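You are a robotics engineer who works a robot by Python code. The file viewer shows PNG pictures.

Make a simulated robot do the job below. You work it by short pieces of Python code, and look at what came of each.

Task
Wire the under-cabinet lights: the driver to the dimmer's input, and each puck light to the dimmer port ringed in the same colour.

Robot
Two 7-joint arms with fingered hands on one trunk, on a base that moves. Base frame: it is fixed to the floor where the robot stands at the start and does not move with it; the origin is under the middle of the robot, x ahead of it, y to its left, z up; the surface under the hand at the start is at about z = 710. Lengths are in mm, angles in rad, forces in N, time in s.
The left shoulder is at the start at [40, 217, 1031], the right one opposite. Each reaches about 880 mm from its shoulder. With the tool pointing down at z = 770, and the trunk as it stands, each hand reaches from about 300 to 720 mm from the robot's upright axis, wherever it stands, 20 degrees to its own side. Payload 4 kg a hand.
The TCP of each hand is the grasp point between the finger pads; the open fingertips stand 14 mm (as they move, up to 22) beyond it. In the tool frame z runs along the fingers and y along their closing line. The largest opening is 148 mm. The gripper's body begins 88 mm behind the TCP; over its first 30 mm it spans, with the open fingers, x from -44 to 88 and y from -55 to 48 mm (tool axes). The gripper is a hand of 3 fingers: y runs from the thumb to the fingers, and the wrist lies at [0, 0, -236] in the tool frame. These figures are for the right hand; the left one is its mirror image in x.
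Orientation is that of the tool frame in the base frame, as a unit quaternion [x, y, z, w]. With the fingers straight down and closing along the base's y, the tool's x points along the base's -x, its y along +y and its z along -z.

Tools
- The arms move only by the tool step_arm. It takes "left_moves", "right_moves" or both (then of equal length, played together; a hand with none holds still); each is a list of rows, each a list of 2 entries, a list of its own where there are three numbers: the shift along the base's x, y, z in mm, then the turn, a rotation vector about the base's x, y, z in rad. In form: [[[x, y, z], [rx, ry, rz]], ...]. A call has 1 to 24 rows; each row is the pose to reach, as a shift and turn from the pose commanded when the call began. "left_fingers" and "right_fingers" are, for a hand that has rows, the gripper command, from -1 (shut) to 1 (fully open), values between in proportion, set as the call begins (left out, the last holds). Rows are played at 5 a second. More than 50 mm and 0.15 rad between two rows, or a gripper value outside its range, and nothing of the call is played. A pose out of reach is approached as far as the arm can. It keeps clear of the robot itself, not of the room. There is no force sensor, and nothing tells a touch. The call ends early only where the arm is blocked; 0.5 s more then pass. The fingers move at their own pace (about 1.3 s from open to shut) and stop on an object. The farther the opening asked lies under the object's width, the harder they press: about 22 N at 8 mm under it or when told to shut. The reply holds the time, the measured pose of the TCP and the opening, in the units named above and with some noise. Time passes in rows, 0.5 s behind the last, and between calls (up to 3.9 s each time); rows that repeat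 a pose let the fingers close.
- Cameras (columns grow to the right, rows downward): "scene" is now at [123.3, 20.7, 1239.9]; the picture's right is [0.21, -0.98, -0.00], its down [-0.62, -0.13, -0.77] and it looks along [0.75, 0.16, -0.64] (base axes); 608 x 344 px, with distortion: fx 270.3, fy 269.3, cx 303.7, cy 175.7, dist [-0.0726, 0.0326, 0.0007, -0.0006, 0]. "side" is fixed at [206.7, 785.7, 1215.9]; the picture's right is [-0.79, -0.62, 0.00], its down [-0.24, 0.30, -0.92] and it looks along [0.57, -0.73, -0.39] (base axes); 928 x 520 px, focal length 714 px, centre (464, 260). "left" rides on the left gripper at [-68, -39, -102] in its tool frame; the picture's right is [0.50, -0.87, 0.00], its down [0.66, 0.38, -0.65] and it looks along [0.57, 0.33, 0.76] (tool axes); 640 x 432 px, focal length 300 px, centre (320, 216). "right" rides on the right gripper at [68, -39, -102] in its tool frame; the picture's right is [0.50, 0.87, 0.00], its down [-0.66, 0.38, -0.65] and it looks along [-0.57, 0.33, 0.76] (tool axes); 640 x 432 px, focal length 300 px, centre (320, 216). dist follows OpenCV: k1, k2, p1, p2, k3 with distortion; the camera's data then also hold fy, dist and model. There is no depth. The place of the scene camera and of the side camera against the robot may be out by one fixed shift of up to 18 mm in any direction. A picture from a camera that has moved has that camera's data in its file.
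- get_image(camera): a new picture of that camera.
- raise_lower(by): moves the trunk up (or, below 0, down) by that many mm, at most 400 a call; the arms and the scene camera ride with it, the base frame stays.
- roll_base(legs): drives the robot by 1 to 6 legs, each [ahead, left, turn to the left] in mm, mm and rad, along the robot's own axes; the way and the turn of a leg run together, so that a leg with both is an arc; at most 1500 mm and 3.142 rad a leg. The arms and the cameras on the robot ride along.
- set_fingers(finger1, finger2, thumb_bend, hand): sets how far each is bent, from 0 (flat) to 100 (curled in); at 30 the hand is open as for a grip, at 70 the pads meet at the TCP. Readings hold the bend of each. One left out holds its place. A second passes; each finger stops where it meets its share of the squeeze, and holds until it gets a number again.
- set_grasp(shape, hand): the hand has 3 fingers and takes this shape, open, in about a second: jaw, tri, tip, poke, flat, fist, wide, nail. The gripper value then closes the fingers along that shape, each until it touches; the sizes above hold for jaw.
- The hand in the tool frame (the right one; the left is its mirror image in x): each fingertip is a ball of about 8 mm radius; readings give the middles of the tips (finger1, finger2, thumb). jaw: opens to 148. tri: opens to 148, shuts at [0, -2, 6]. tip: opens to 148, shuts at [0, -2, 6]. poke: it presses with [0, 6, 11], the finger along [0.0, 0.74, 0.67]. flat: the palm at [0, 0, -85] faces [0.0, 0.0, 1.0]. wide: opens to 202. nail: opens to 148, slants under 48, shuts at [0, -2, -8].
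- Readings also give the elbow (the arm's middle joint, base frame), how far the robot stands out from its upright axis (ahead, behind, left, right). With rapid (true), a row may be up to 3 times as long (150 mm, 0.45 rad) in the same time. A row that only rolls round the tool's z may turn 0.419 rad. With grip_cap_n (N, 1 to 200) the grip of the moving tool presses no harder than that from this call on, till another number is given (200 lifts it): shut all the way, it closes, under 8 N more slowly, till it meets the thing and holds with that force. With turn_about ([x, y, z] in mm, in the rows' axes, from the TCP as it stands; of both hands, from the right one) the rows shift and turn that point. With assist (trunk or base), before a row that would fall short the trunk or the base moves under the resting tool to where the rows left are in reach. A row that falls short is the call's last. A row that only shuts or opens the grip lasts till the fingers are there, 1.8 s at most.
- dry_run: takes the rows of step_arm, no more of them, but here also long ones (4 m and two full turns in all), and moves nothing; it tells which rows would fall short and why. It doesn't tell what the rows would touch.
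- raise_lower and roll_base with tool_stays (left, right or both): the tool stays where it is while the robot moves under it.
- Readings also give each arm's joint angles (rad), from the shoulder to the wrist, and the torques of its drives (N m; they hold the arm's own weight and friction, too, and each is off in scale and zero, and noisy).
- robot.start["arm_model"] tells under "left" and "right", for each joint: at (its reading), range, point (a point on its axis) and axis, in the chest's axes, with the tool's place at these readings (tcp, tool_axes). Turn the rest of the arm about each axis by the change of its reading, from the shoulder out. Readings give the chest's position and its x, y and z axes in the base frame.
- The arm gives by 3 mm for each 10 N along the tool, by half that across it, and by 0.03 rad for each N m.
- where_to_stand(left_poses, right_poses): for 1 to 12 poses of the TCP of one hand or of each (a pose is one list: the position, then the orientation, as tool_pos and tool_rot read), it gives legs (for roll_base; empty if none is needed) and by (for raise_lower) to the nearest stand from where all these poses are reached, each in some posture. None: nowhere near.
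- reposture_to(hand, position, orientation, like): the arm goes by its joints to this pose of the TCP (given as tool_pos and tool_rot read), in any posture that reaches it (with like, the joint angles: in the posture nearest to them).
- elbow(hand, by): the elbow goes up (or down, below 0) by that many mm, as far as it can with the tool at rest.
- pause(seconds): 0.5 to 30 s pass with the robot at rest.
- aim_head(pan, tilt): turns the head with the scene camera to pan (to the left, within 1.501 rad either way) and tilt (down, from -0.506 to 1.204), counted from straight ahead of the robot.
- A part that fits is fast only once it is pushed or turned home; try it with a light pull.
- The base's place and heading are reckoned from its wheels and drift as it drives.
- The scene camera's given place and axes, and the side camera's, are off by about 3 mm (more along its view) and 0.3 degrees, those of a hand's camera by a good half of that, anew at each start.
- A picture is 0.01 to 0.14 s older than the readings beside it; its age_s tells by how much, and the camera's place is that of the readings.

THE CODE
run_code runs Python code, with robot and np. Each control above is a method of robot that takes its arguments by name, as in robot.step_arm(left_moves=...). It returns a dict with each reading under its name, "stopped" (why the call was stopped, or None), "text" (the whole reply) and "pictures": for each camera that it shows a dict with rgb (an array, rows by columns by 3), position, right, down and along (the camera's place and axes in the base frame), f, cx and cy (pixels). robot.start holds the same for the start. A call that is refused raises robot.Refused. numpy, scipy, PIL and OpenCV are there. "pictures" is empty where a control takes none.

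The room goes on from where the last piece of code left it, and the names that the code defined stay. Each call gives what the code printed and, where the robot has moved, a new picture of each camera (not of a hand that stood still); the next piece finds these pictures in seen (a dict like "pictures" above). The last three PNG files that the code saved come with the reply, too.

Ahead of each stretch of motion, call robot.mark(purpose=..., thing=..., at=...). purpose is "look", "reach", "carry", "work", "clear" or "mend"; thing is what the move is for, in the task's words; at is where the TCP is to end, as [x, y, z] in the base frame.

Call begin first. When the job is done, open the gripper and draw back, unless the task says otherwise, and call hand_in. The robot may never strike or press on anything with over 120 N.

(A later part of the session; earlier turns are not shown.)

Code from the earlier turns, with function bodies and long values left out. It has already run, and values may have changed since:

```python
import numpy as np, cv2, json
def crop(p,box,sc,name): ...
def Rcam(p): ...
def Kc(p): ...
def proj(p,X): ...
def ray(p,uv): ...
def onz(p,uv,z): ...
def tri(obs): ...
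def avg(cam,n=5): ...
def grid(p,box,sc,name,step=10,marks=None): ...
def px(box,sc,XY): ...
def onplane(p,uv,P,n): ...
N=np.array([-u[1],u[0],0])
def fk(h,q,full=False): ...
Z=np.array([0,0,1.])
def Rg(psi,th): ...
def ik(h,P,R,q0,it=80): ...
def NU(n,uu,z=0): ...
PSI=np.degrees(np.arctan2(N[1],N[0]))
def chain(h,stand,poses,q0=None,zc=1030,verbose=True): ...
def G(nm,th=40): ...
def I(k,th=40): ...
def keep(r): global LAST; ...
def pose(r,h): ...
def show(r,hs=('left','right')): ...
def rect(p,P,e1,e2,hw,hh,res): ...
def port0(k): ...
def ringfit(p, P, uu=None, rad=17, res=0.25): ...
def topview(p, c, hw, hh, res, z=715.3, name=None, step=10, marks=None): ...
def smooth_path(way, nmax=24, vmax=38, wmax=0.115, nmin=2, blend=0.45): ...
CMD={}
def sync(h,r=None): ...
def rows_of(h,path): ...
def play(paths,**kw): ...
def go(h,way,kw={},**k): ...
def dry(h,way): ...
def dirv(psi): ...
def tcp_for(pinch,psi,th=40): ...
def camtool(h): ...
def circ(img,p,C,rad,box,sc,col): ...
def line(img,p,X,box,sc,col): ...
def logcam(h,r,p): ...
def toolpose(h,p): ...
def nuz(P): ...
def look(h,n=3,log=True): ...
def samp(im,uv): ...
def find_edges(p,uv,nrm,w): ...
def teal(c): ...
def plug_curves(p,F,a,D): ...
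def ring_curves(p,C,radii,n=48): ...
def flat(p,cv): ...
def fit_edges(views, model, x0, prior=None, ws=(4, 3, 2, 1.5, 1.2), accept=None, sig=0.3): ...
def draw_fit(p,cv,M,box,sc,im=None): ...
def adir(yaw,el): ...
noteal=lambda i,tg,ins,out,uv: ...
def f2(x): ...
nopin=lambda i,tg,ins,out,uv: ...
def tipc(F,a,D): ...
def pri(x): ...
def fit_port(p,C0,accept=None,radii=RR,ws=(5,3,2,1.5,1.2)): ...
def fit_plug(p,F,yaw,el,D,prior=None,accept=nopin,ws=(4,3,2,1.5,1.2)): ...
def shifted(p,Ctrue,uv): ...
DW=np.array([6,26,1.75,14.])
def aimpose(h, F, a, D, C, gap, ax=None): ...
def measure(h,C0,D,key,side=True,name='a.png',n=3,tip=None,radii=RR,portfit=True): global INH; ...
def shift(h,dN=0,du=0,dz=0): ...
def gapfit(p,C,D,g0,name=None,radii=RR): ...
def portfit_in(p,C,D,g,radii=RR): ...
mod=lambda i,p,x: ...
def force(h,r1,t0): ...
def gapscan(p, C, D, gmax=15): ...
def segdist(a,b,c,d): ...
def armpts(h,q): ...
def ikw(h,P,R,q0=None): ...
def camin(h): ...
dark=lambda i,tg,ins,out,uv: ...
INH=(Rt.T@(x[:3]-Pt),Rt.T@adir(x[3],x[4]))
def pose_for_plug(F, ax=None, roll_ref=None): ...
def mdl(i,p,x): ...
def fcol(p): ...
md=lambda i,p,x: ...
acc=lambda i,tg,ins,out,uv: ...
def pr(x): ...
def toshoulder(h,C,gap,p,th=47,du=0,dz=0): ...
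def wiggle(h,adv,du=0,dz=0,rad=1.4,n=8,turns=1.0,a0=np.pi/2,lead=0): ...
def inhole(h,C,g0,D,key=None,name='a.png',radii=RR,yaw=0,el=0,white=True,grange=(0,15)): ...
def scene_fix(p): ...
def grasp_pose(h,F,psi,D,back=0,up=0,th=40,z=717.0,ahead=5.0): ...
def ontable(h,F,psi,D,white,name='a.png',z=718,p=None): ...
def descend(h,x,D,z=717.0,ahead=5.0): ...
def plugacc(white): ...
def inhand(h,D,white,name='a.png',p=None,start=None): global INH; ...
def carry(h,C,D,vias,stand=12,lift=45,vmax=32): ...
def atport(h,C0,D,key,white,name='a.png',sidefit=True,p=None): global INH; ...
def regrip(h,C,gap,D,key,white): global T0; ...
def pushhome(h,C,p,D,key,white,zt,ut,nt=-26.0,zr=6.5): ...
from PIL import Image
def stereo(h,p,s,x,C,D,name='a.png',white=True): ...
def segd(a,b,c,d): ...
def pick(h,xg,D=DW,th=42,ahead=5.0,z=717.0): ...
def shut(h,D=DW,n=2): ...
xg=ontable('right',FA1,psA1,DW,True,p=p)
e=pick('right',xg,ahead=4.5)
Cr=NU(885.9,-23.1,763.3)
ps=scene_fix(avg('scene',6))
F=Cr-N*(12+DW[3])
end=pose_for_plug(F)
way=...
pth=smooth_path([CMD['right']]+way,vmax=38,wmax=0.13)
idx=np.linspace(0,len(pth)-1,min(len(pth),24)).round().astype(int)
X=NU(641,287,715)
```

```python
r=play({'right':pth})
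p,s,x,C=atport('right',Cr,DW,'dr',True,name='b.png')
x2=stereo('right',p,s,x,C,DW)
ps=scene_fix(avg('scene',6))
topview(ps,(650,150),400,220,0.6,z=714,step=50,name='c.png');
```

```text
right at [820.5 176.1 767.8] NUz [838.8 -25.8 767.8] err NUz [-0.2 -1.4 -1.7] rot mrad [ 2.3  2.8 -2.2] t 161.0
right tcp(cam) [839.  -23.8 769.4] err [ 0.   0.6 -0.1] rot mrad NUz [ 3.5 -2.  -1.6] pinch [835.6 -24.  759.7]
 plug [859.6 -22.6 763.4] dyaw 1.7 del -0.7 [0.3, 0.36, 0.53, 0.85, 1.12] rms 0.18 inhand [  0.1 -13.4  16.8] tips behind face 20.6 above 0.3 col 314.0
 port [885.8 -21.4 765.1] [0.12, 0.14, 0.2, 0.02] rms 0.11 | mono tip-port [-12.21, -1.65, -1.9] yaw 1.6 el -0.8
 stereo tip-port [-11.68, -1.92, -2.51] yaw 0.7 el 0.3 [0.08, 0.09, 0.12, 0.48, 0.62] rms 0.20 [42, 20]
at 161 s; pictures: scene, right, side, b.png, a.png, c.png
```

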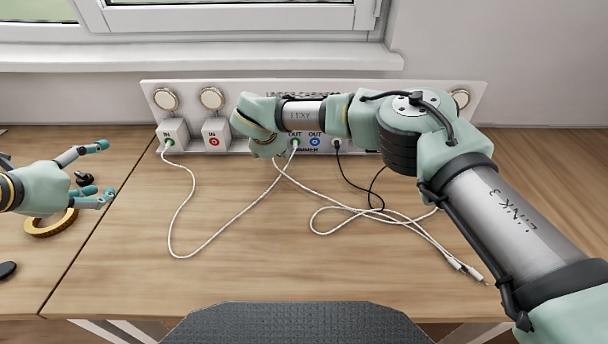

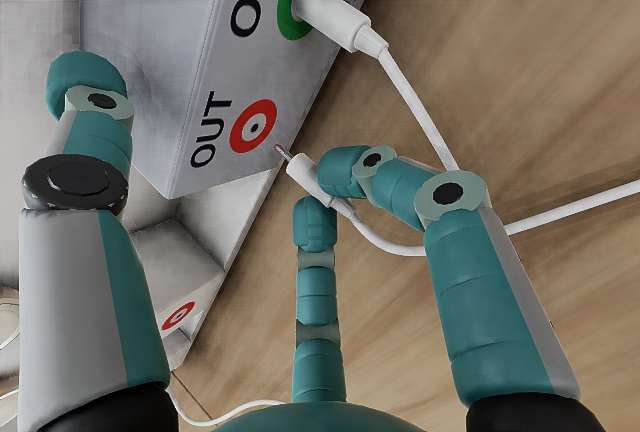

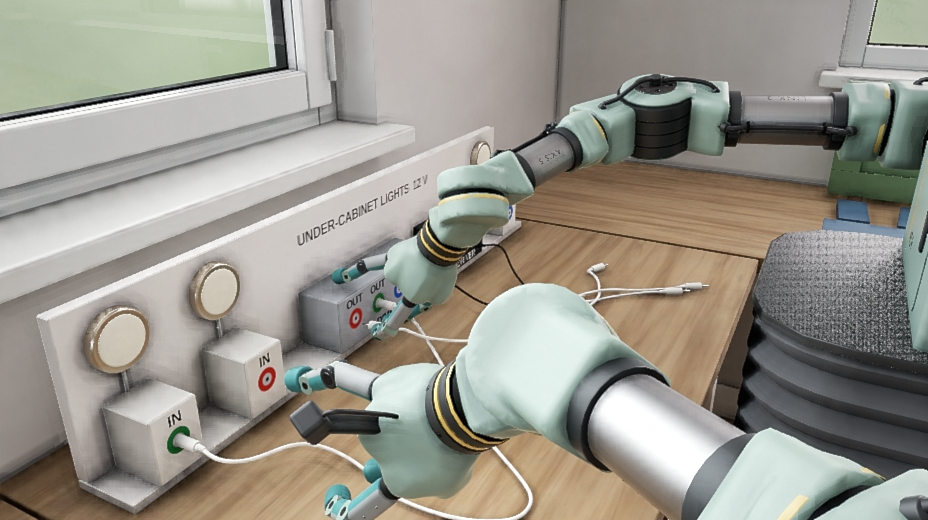

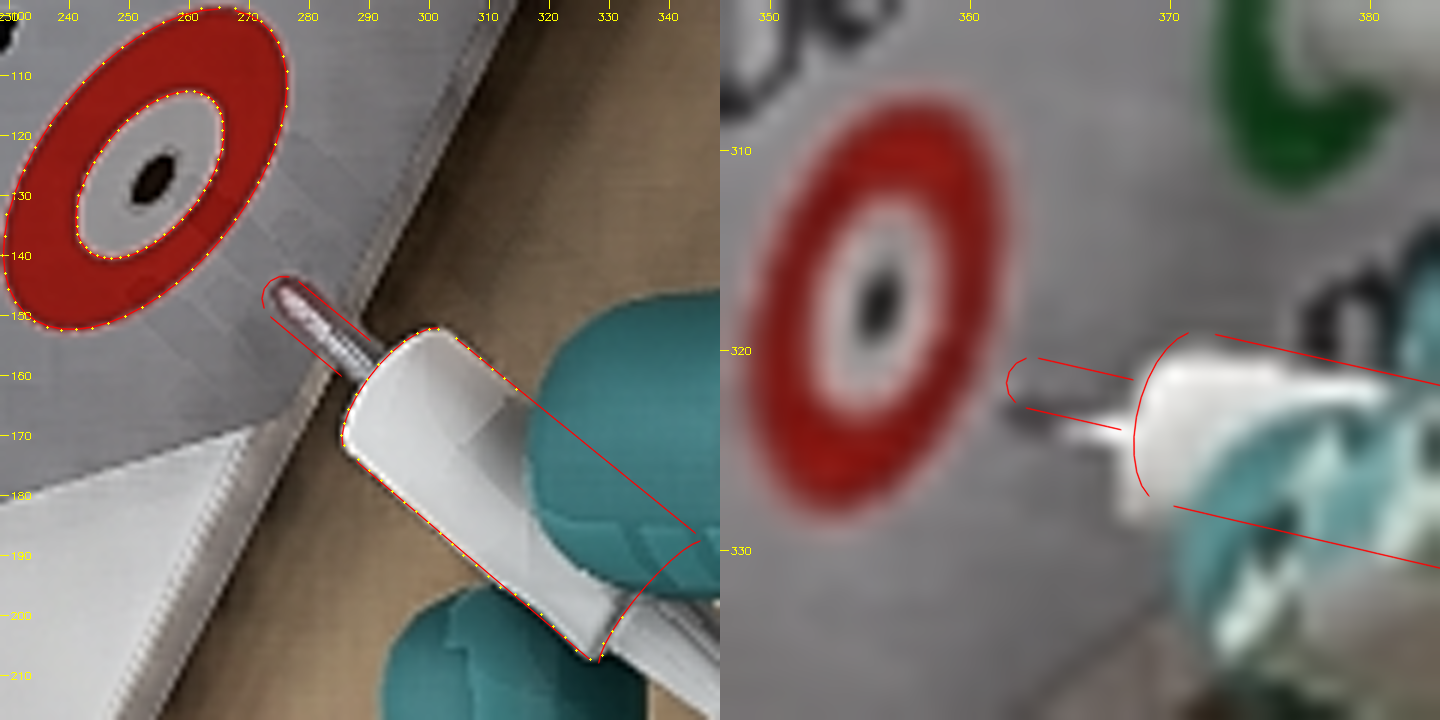

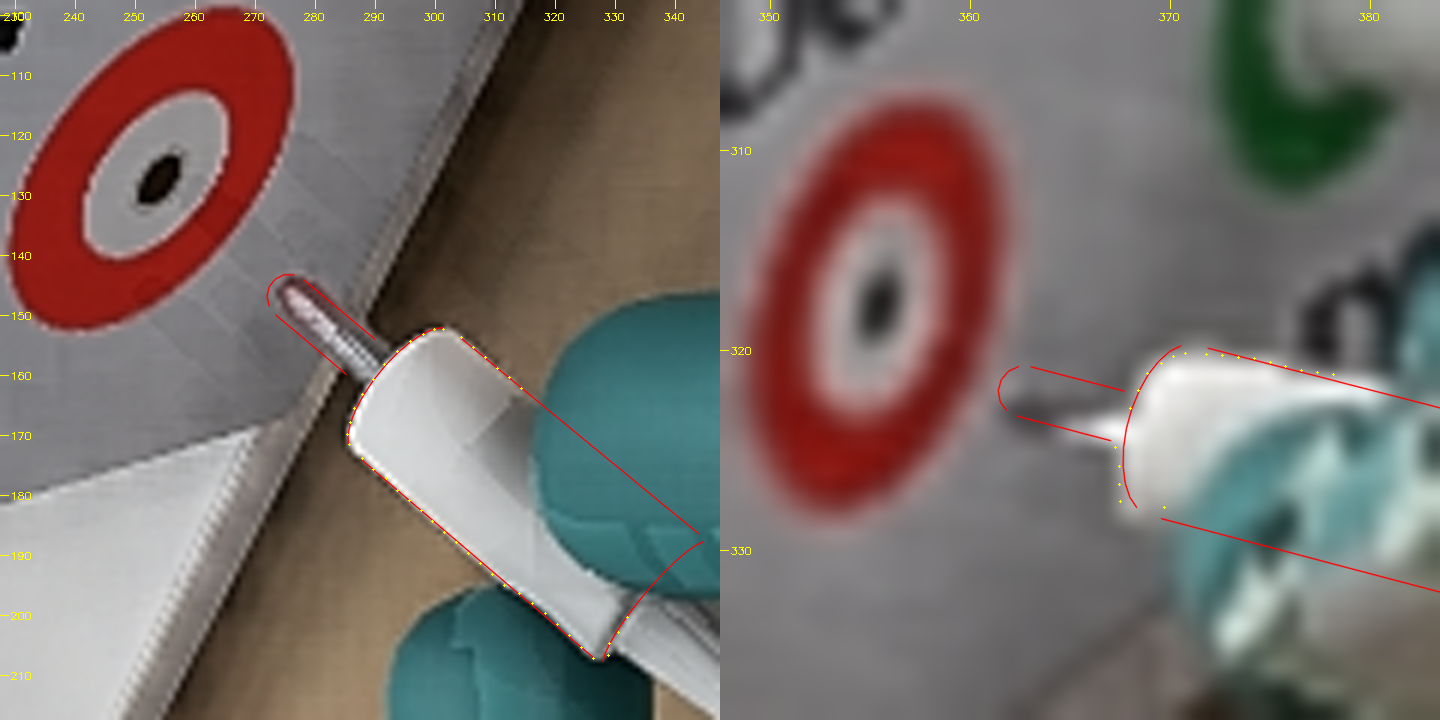

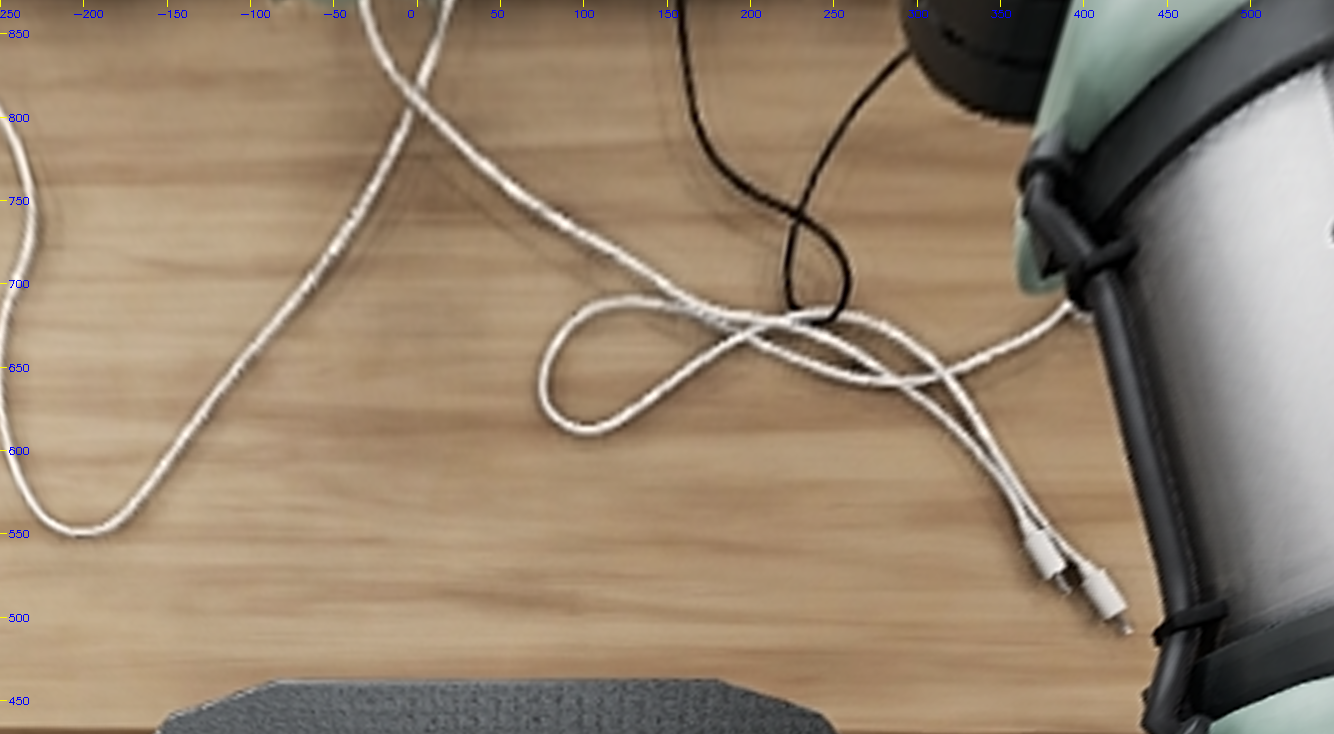

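```python
def stereo2(h,p,s,x,C,D,name='a.png',white=True,tip=None):
    ray=(C-p['position'])/np.linalg.norm(C-p['position'])
    def md(i,p_,x):
        a=adir(x[3],x[4]); DD=[D[0]*(1+x[6]) if i==0 else D[0],D[1],D[2],D[3]]
        return plug_curves(p_,x[:3]-(x[5]*ray if i==1 else 0),a,DD)
    def acc(i,tg,ins,out,uv):
        if i==0: return plugacc(white)(i,tg,ins,out,uv)
        return nopin(i,tg,ins,out,uv)&(tg!='rear')&~teal(out)&~teal(ins)&(ins.mean(1)>out.mean(1)+25)&(ins.mean(1)>165)
    x0=np.r_[x[:5],0,0]
    def prior(x):
        pr=np.r_[(x[3]-x0[3])/4,(x[4]-x0[4])/4,(x[:3]-x0[:3])/3,x[5]/1.5,x[6]/0.02]
        if tip is not None: pr=np.r_[pr,(proj(s,x[:3]-x[5]*ray+(D[3]-D[2])*adir(x[3],x[4])).ravel()-np.array(tip))/np.array([0.5,0.12])]
        return pr
    x2,sd,M,rms=fit_edges([p,s],md,x0,accept=acc,ws=(2,1.5,1.2),prior=prior)
    a=adir(x2[3],x2[4]); F=x2[:3]; Cn=C+x2[5]*ray
    print(' stereo2 tip-port',f2(nuz(F+D[3]*a-Cn)),'yaw %.1f el %.1f'%(x2[3]-PSI,x2[4]),'delta %.1f scale %.3f'%(x2[5],x2[6]),f2(sd),'rms %.2f'%rms,[int(m[2].sum()) for m in M])
    c=proj(p,F+4*a).round().astype(int); box=(c[0]-60,c[1]-60,c[0]+60,c[1]+60)
    im=draw_fit(p,md(0,p,x2),M[0],box,6)
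    c=proj(s,C-18*N).round().astype(int); b2=(c[0]-18,c[1]-18,c[0]+18,c[1]+18)
    Image.fromarray(np.hstack([im,draw_fit(s,md(1,s,x2),M[1],b2,20)])).save(name)
    return x2,Cn
x3,Cn=stereo2('right',p,s,x2,C,DW)
x4,Cn4=stereo2('right',p,s,x2,C,DW,name='b.png',tip=(362.9,322.9))
```

```text
stereo2 tip-port [-11.4, -2.3, -3.13] yaw 1.7 el -1.2 delta -1.7 scale -0.004 [0.26, 0.35, 0.51, 0.69, 0.95, 0.76, 0.01] rms 0.20 [42, 22]
 stereo2 tip-port [-11.42, -2.58, -3.54] yaw 2.5 el -2.4 delta -2.2 scale -0.006 [0.19, 0.31, 0.46, 0.41, 0.51, 0.62, 0.01] rms 0.22 [42, 21]
at 161 s; pictures: a.png, b.png
```

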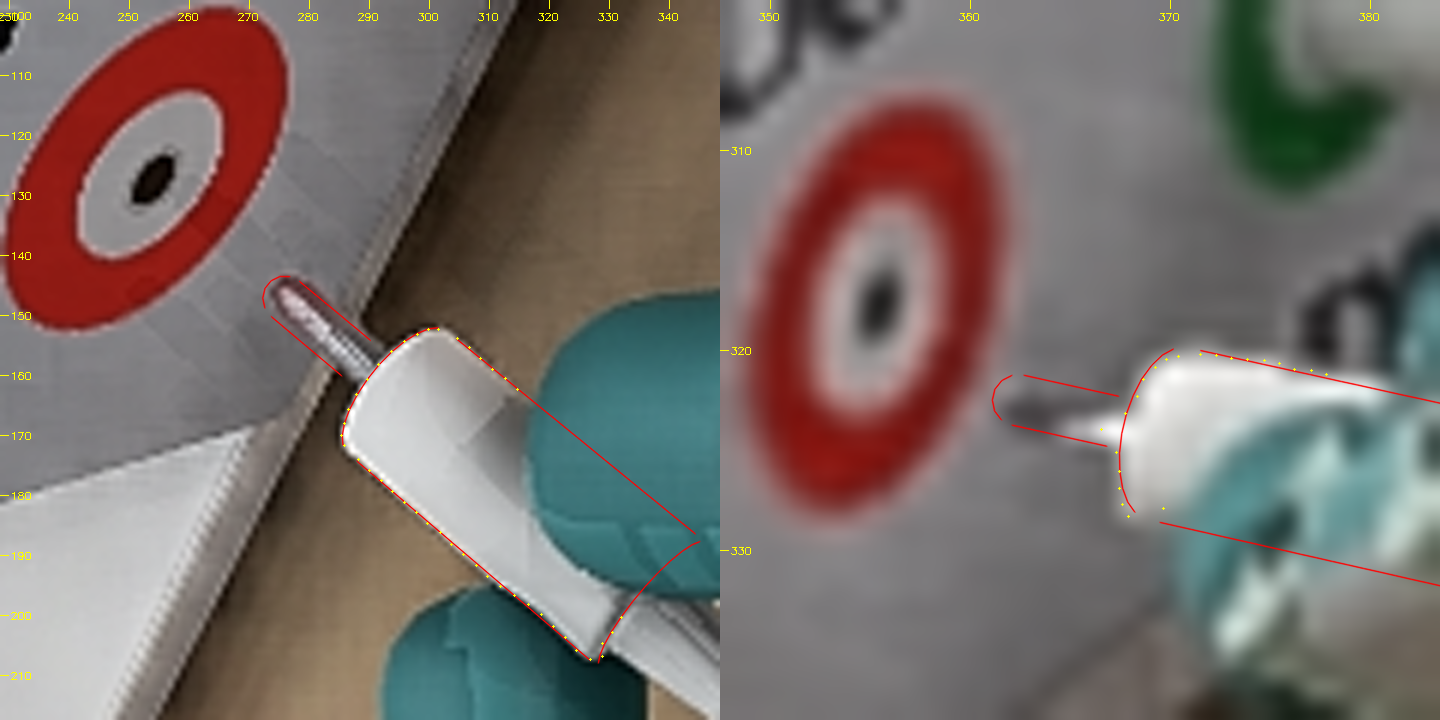

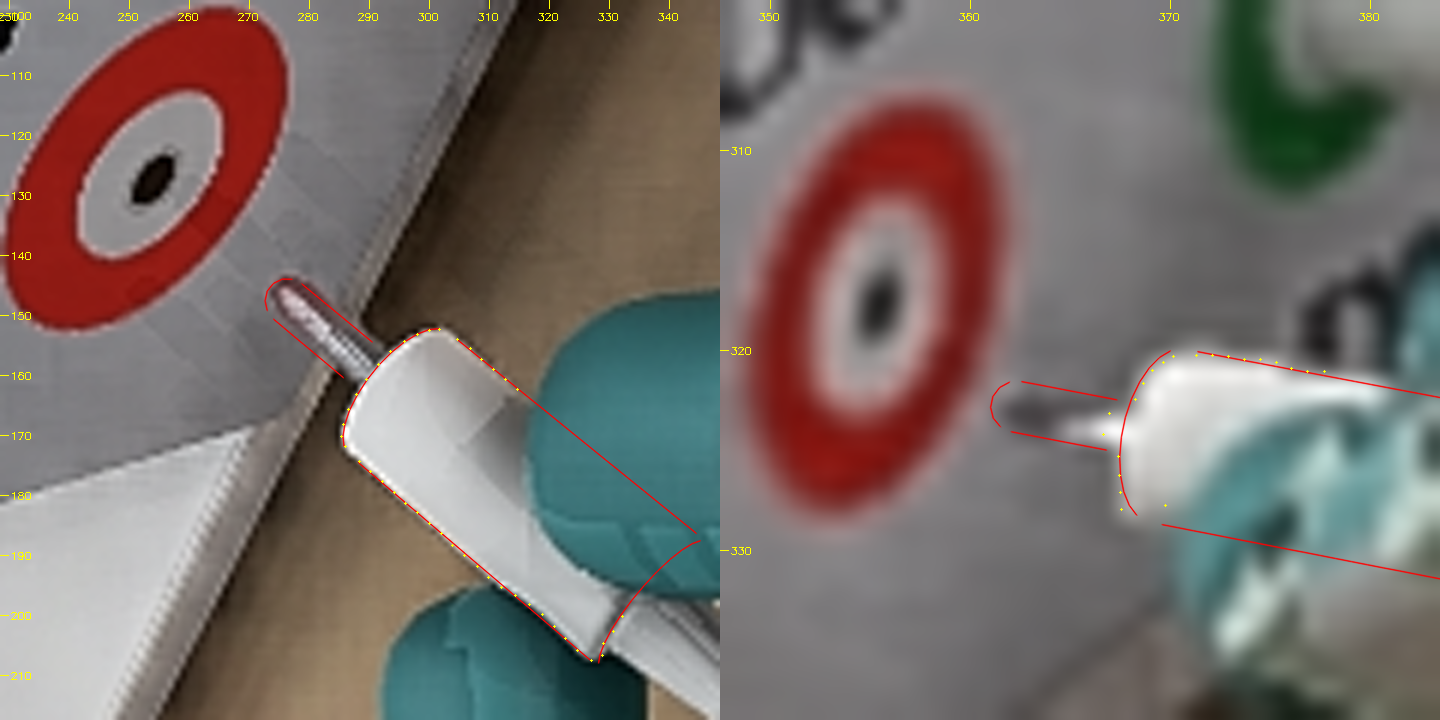

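```python
xm=(x3+x4)/2; Cm=(Cn+Cn4)/2
r=go('right',[aimpose('right',xm[:3],adir(xm[3],xm[4]),DW,Cm+Z*0.2,2.2)],vmax=6); T0=r['right_joint torques']
p,s,x,C=atport('right',C,DW,'dr',True,name='b.png')
x3,Cn=stereo2('right',p,s,x,C,DW)
```

```text
right at [829.8 175.8 771.4] NUz [847.9 -23.8 771.4] err NUz [-0.2 -0.6 -0.6] rot mrad [ 0.3 -1.5  2.1] t 162.9
right tcp(cam) [847.3 -23.  770.8] err [-0.8  0.2 -1.2] rot mrad NUz [-1.2  1.6 -1.6] pinch [844.3 -23.3 761. ]
 plug [867.7 -20.8 766. ] dyaw 0.7 del -0.6 [0.34, 0.37, 0.54, 0.84, 1.12] rms 0.19 inhand [  0.4 -13.4  16.2] tips behind face 20.2 above -0.4 col 314.0
 port [885.1 -21.9 763.5] [0.13, 0.15, 0.23, 0.02] rms 0.10 | mono tip-port [-3.38, 0.99, 2.57] yaw 0.2 el 0.6
 stereo2 tip-port [-2.2, -0.01, 0.74] yaw 0.2 el 0.3 delta -2.4 scale -0.006 [0.33, 0.4, 0.59, 0.72, 1.04, 0.88, 0.01] rms 0.18 [41, 20]
at 163 s; pictures: scene, right, side, b.png, a.png
```

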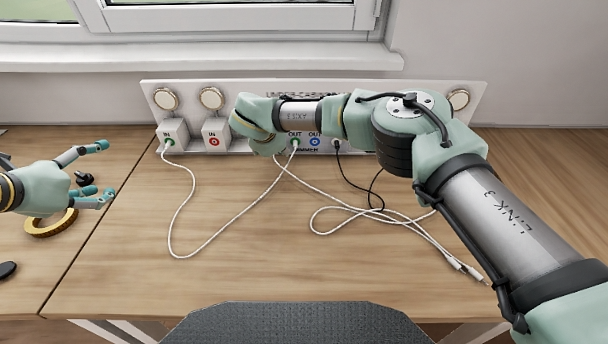

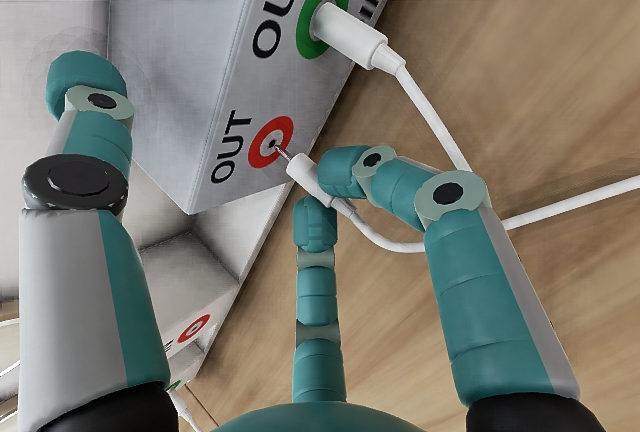

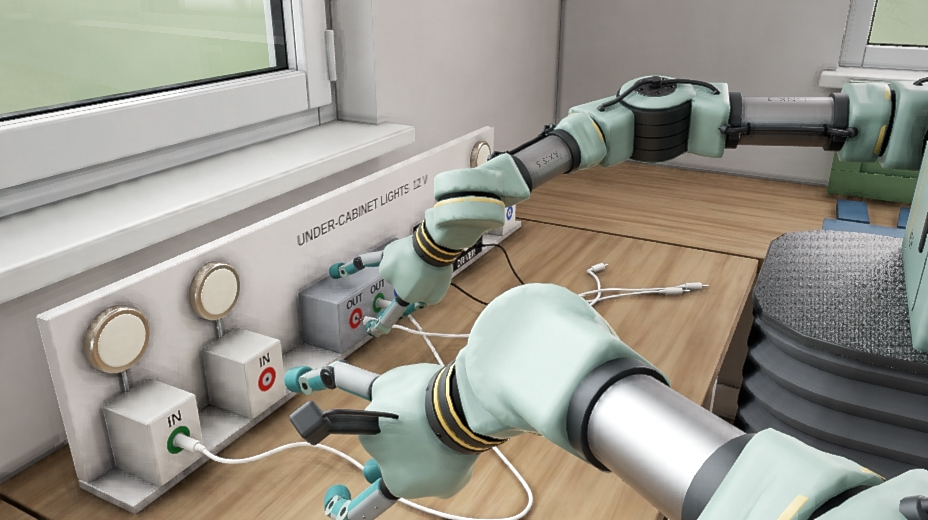

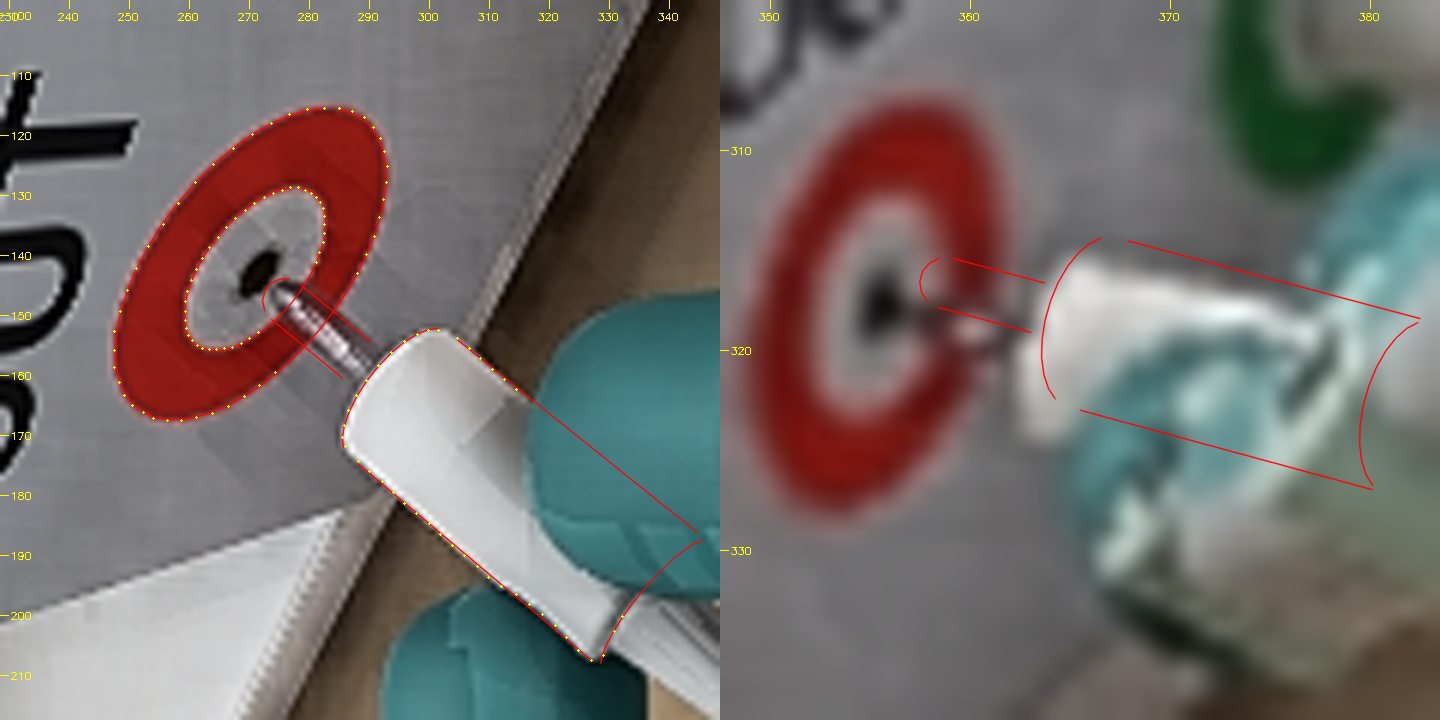

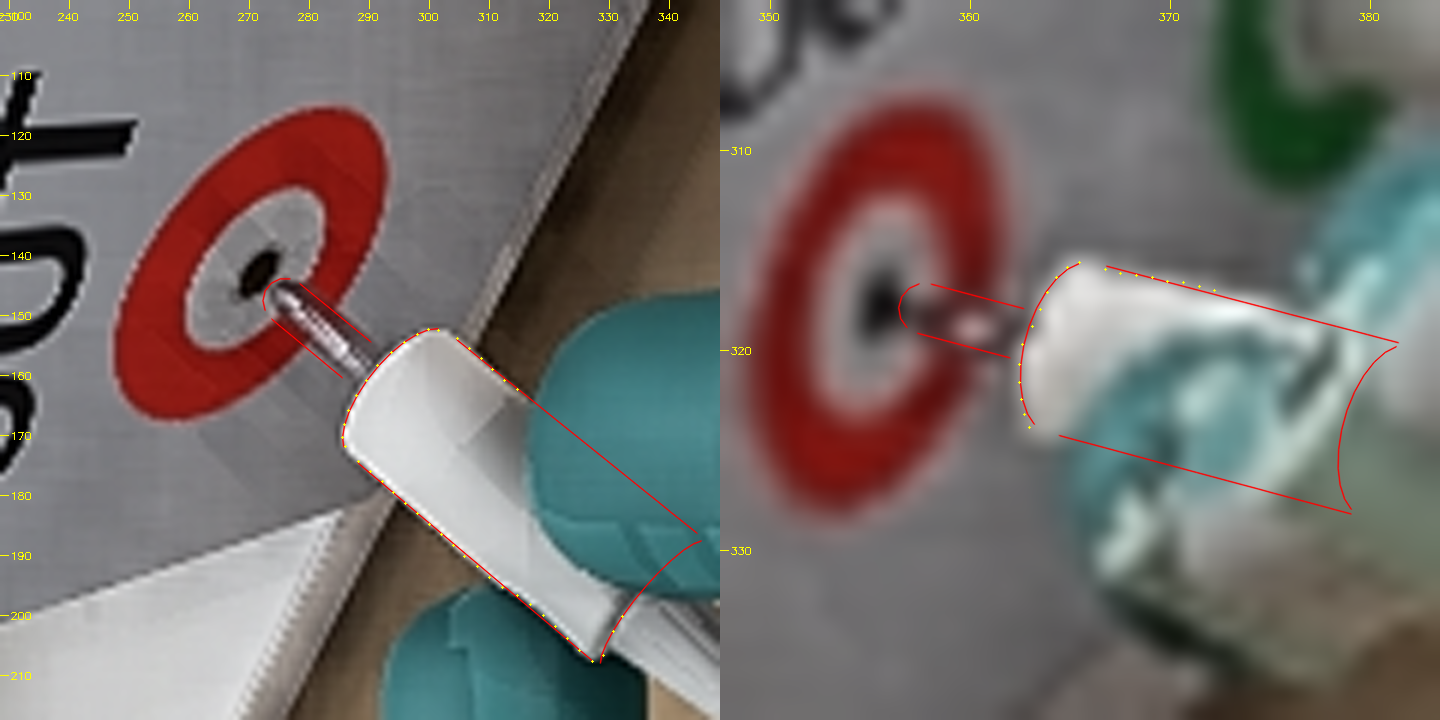

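```python
robot.mark(purpose='work',thing="push the plug into the dimmer's red port",at=(C-26*N+7*Z).tolist())
r=play({'right':[shift('right',1.5,0,-0.3),shift('right',3.2,0,-0.3),shift('right',5,0,-0.2),shift('right',7,0,0.3),shift('right',9,0,0.9),shift('right',10.6,0,1.4)]})
print(r['right_fingertips'][:2],force('right',r,T0)[0])
p,C,x=inhole('right',C,9,DW,'dr',grange=(5,15))
```

```text
right at [838.1 177.7 773. ] NUz [856.4 -24.2 773. ] err NUz [-2.3 -0.9 -0.4] rot mrad [ 0.1  2.9 -2.3] t 164.7
[[9.4, 2.9, 3.5], [-10.8, 4.6, 3.8]] [ 5.5 -1.7 -2.1]
right tcp(cam) [857.  -22.6 773.3] err [-1.7  0.6 -0.2] rot mrad NUz [ 0.9 -1.6 -1.9] pinch [854.  -22.9 763.4]
 port [886.2 -20.8 764.4] [0.1, 0.14, 0.21] rms 0.18
 scan gap 8.4 score 33
 face-port [-9.47, -0.17, 0.75] yaw -0.6 el -2.6 [0.07, 0.09, 0.13, 0.55, 0.72] rms 0.21 | rim-port [-35.4  -0.4   1.9] | tips rel rim [ 5.5 -2.2  1.8] | tcp-port [-29.2  -1.9   8.9]
at 165 s; pictures: scene, right, side, a.png
```

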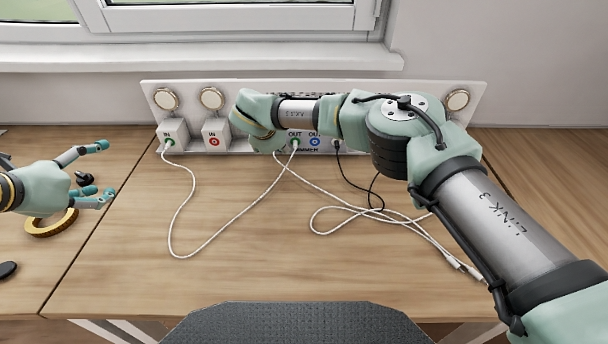

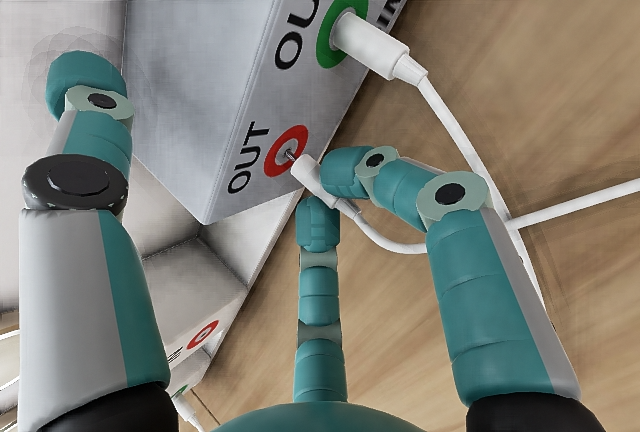

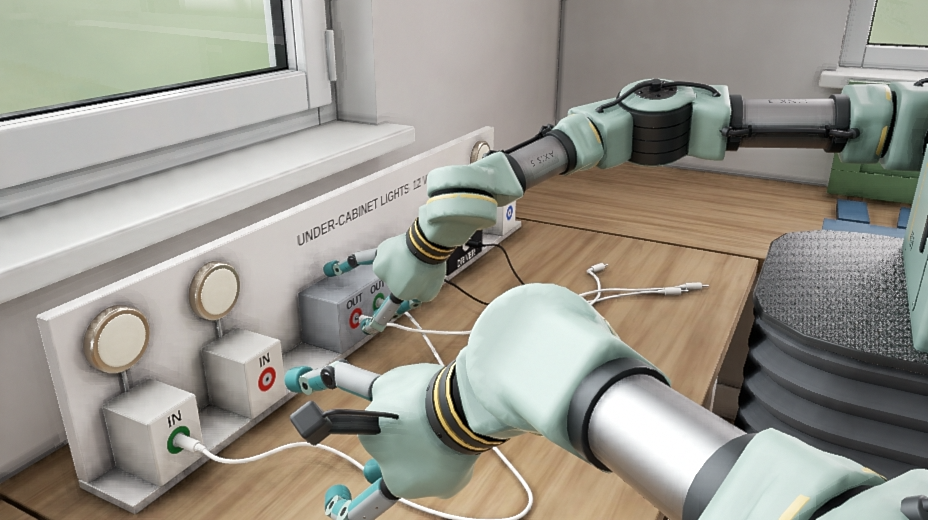

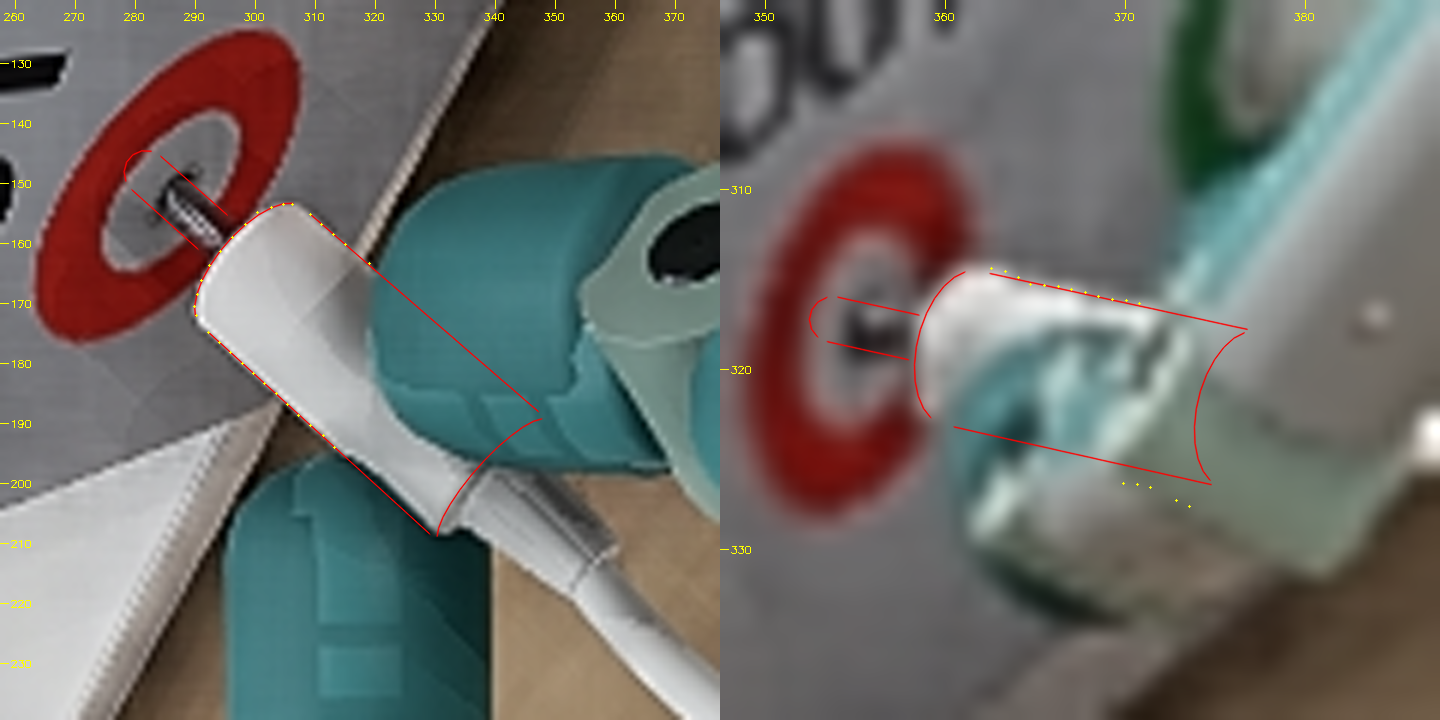

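```python
p,C,x=regrip('right',C,9.5,DW,'dr',True)
```

```text
right at [826.  174.3 768.7] NUz [843.9 -23.  768.7] err NUz [-0.8  0.4  0.2] rot mrad [ 3.2 -0.  -3.3] t 167.9
right tcp(cam) [843.7 -23.4 768.4] err [-1. -0. -0.] rot mrad NUz [ 1.5 -3.9 -2.4] pinch [842.3 -23.4 758.2]
 port [884.5 -21.4 764.3] [0.14, 0.14, 0.17] rms 0.17
 scan gap 9.1 score 23
 face-port [-9.66, 0.67, -0.49] yaw 3.4 el 3.0 [0.07, 0.08, 0.1, 0.27, 0.43] rms 0.11 | rim-port [-35.6   2.2  -1.9] | tips rel rim [-7.9 -4.8 -6.2] | tcp-port [-40.9  -2.    4.1]
at 168 s; pictures: scene, right, side, b.png
```

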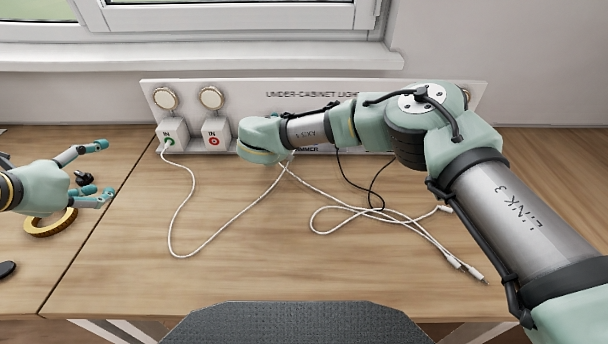

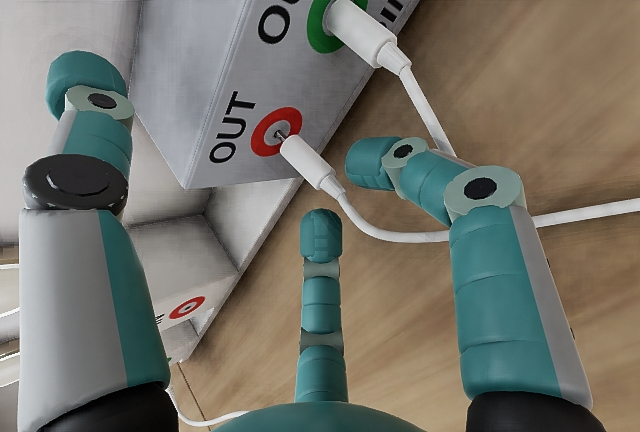

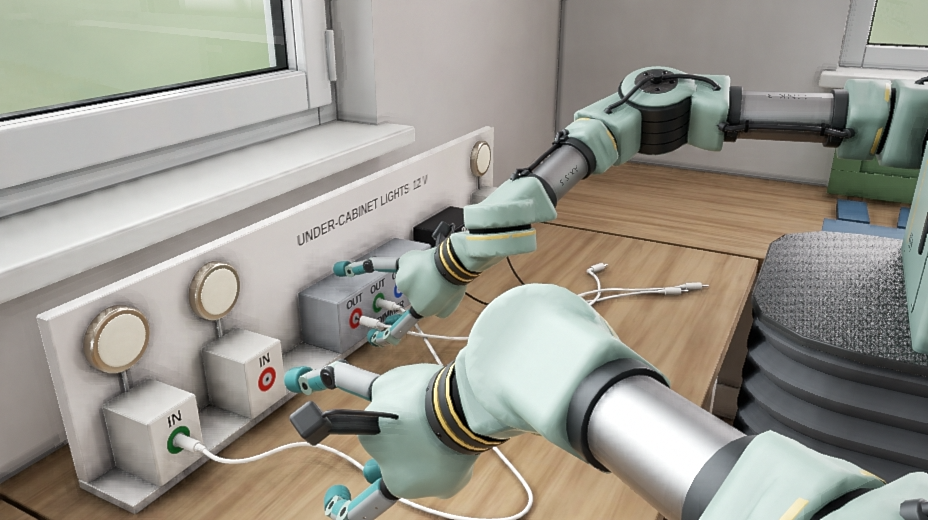

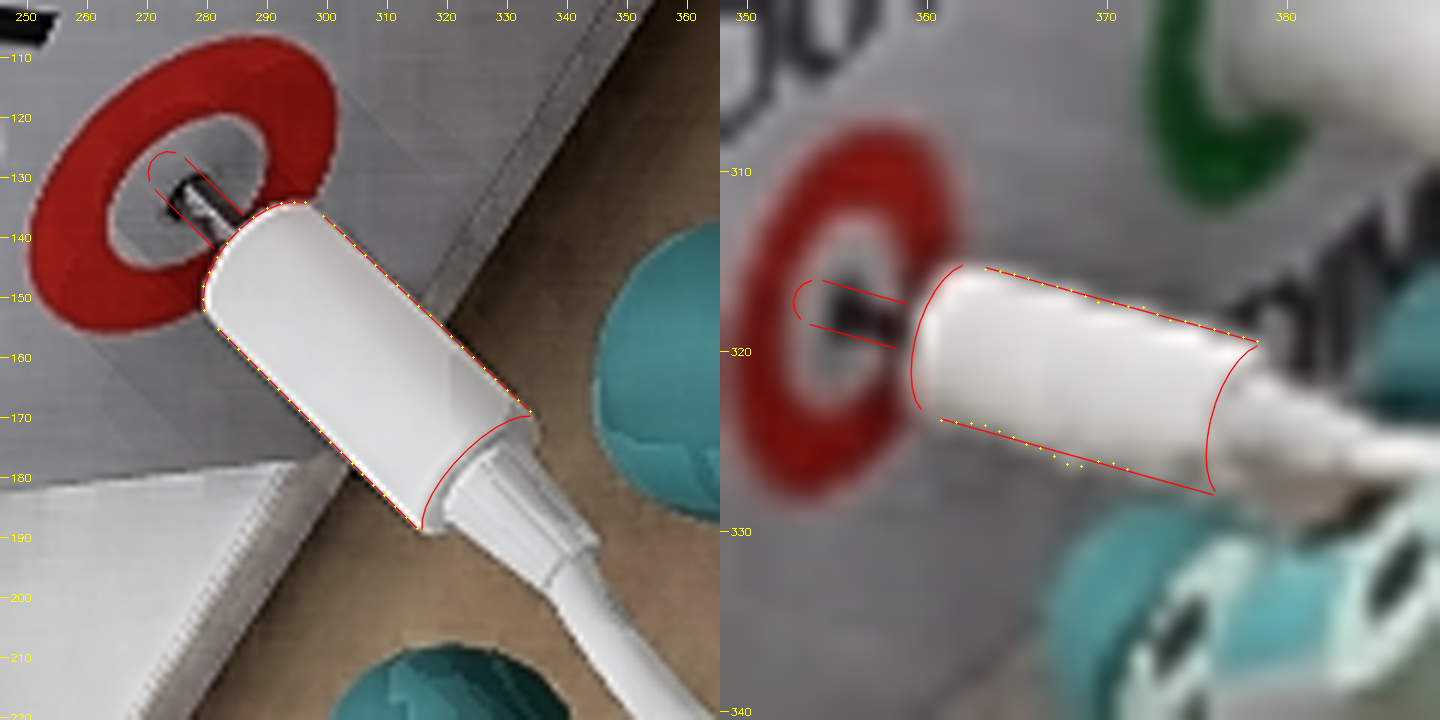

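```python
r=keep(robot.set_fingers(finger1=76,finger2=76,hand='right')); print(r['right_fingertips'][:2],force('right',r,T0)[0])
p,C,x=inhole('right',C,9.6,DW,'dr',grange=(6,12))
print(nuz(CMD['right'][0]-C))
```

```text
[[8.2, 2.3, 2.7], [-8.4, 1.7, 2.4]] [ 4.8 -1.1 -1.3]
right tcp(cam) [843.3 -23.2 769.1] err [-1.4  0.2  0.6] rot mrad NUz [ 3.4 -5.  -3.2] pinch [841.9 -23.2 758.8]
 port [886.  -21.2 765. ] [0.13, 0.13, 0.17] rms 0.17
 scan gap 9.2 score 40
 face-port [-9.64, 0.2, 0.02] yaw 0.9 el 0.5 [0.08, 0.08, 0.11, 0.39, 0.54] rms 0.15 | rim-port [-35.6   0.6  -0.2] | tips rel rim [-6.6 -2.7  1.1] | tcp-port [-42.7  -2.    4.1]
[-41.3  -2.2   3.5]
at 169 s; pictures: scene, right, side, a.png
```

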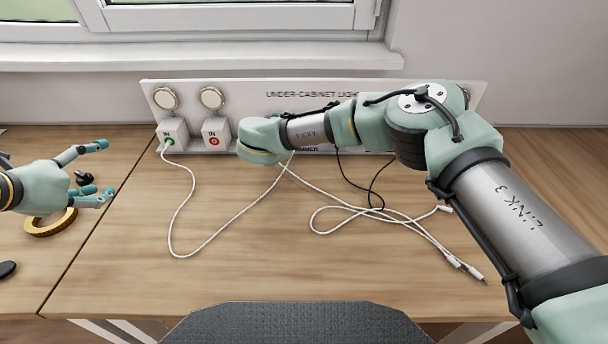

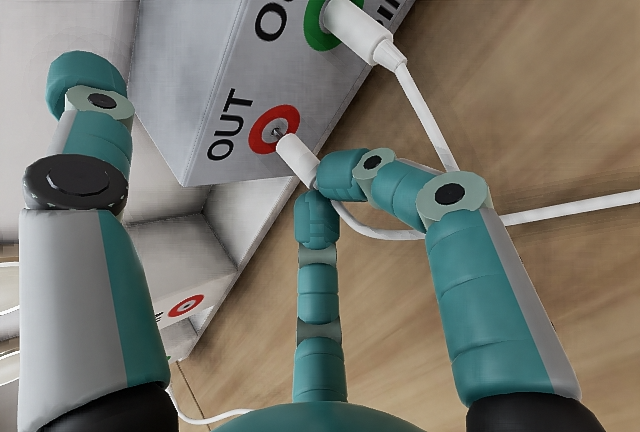

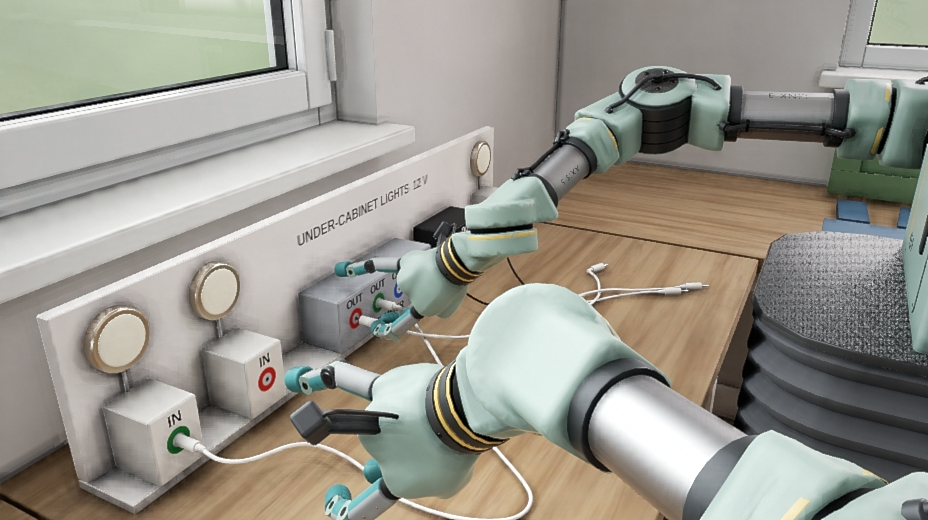

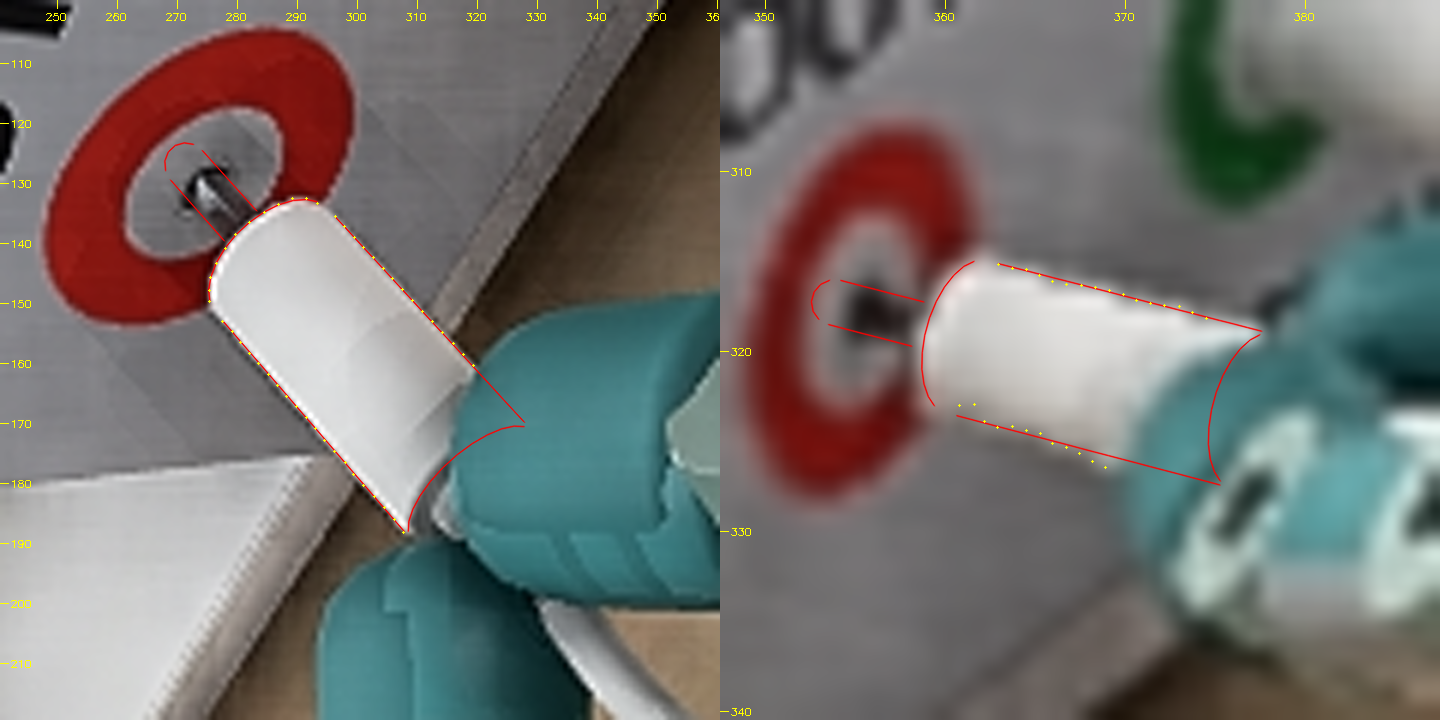

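```python
r=go('right',[shift('right',7,-0.4,1.7),shift('right',16.5,-0.5,2.9)],vmax=2.6); print(r['right_fingertips'][:2],force('right',r,T0)[0])
p,C,x=inhole('right',C,0.5,DW,'dr',grange=(0,9))
```

```text
right at [835.1 178.  771. ] NUz [853.5 -25.  771. ] err NUz [-7.7 -1.1 -0.4] rot mrad [-1.9 14.8 -1.8] t 171.1
[[9.2, 5.5, 2.5], [-6.4, 5.0, 3.4]] [15.2 -2.7 -2.1]
right tcp(cam) [853.1 -24.8 770.7] err [-8.  -0.9 -0.7] rot mrad NUz [  1.4 -14.6  -1.9] pinch [851.6 -24.8 760.5]
 port [884.4 -20.7 764.3] [0.13, 0.14, 0.19] rms 0.20
 scan gap 1.8 score 37
 face-port [-2.0, -0.17, -0.1] yaw -1.1 el 1.5 [0.08, 0.09, 0.13, 0.56, 0.81] rms 0.14 | rim-port [-28.   -0.7  -0.8] | tips rel rim [-4.8 -2.1  1.3] | tcp-port [-31.3  -4.1   6.4]
at 171 s; pictures: scene, right, side, a.png
```

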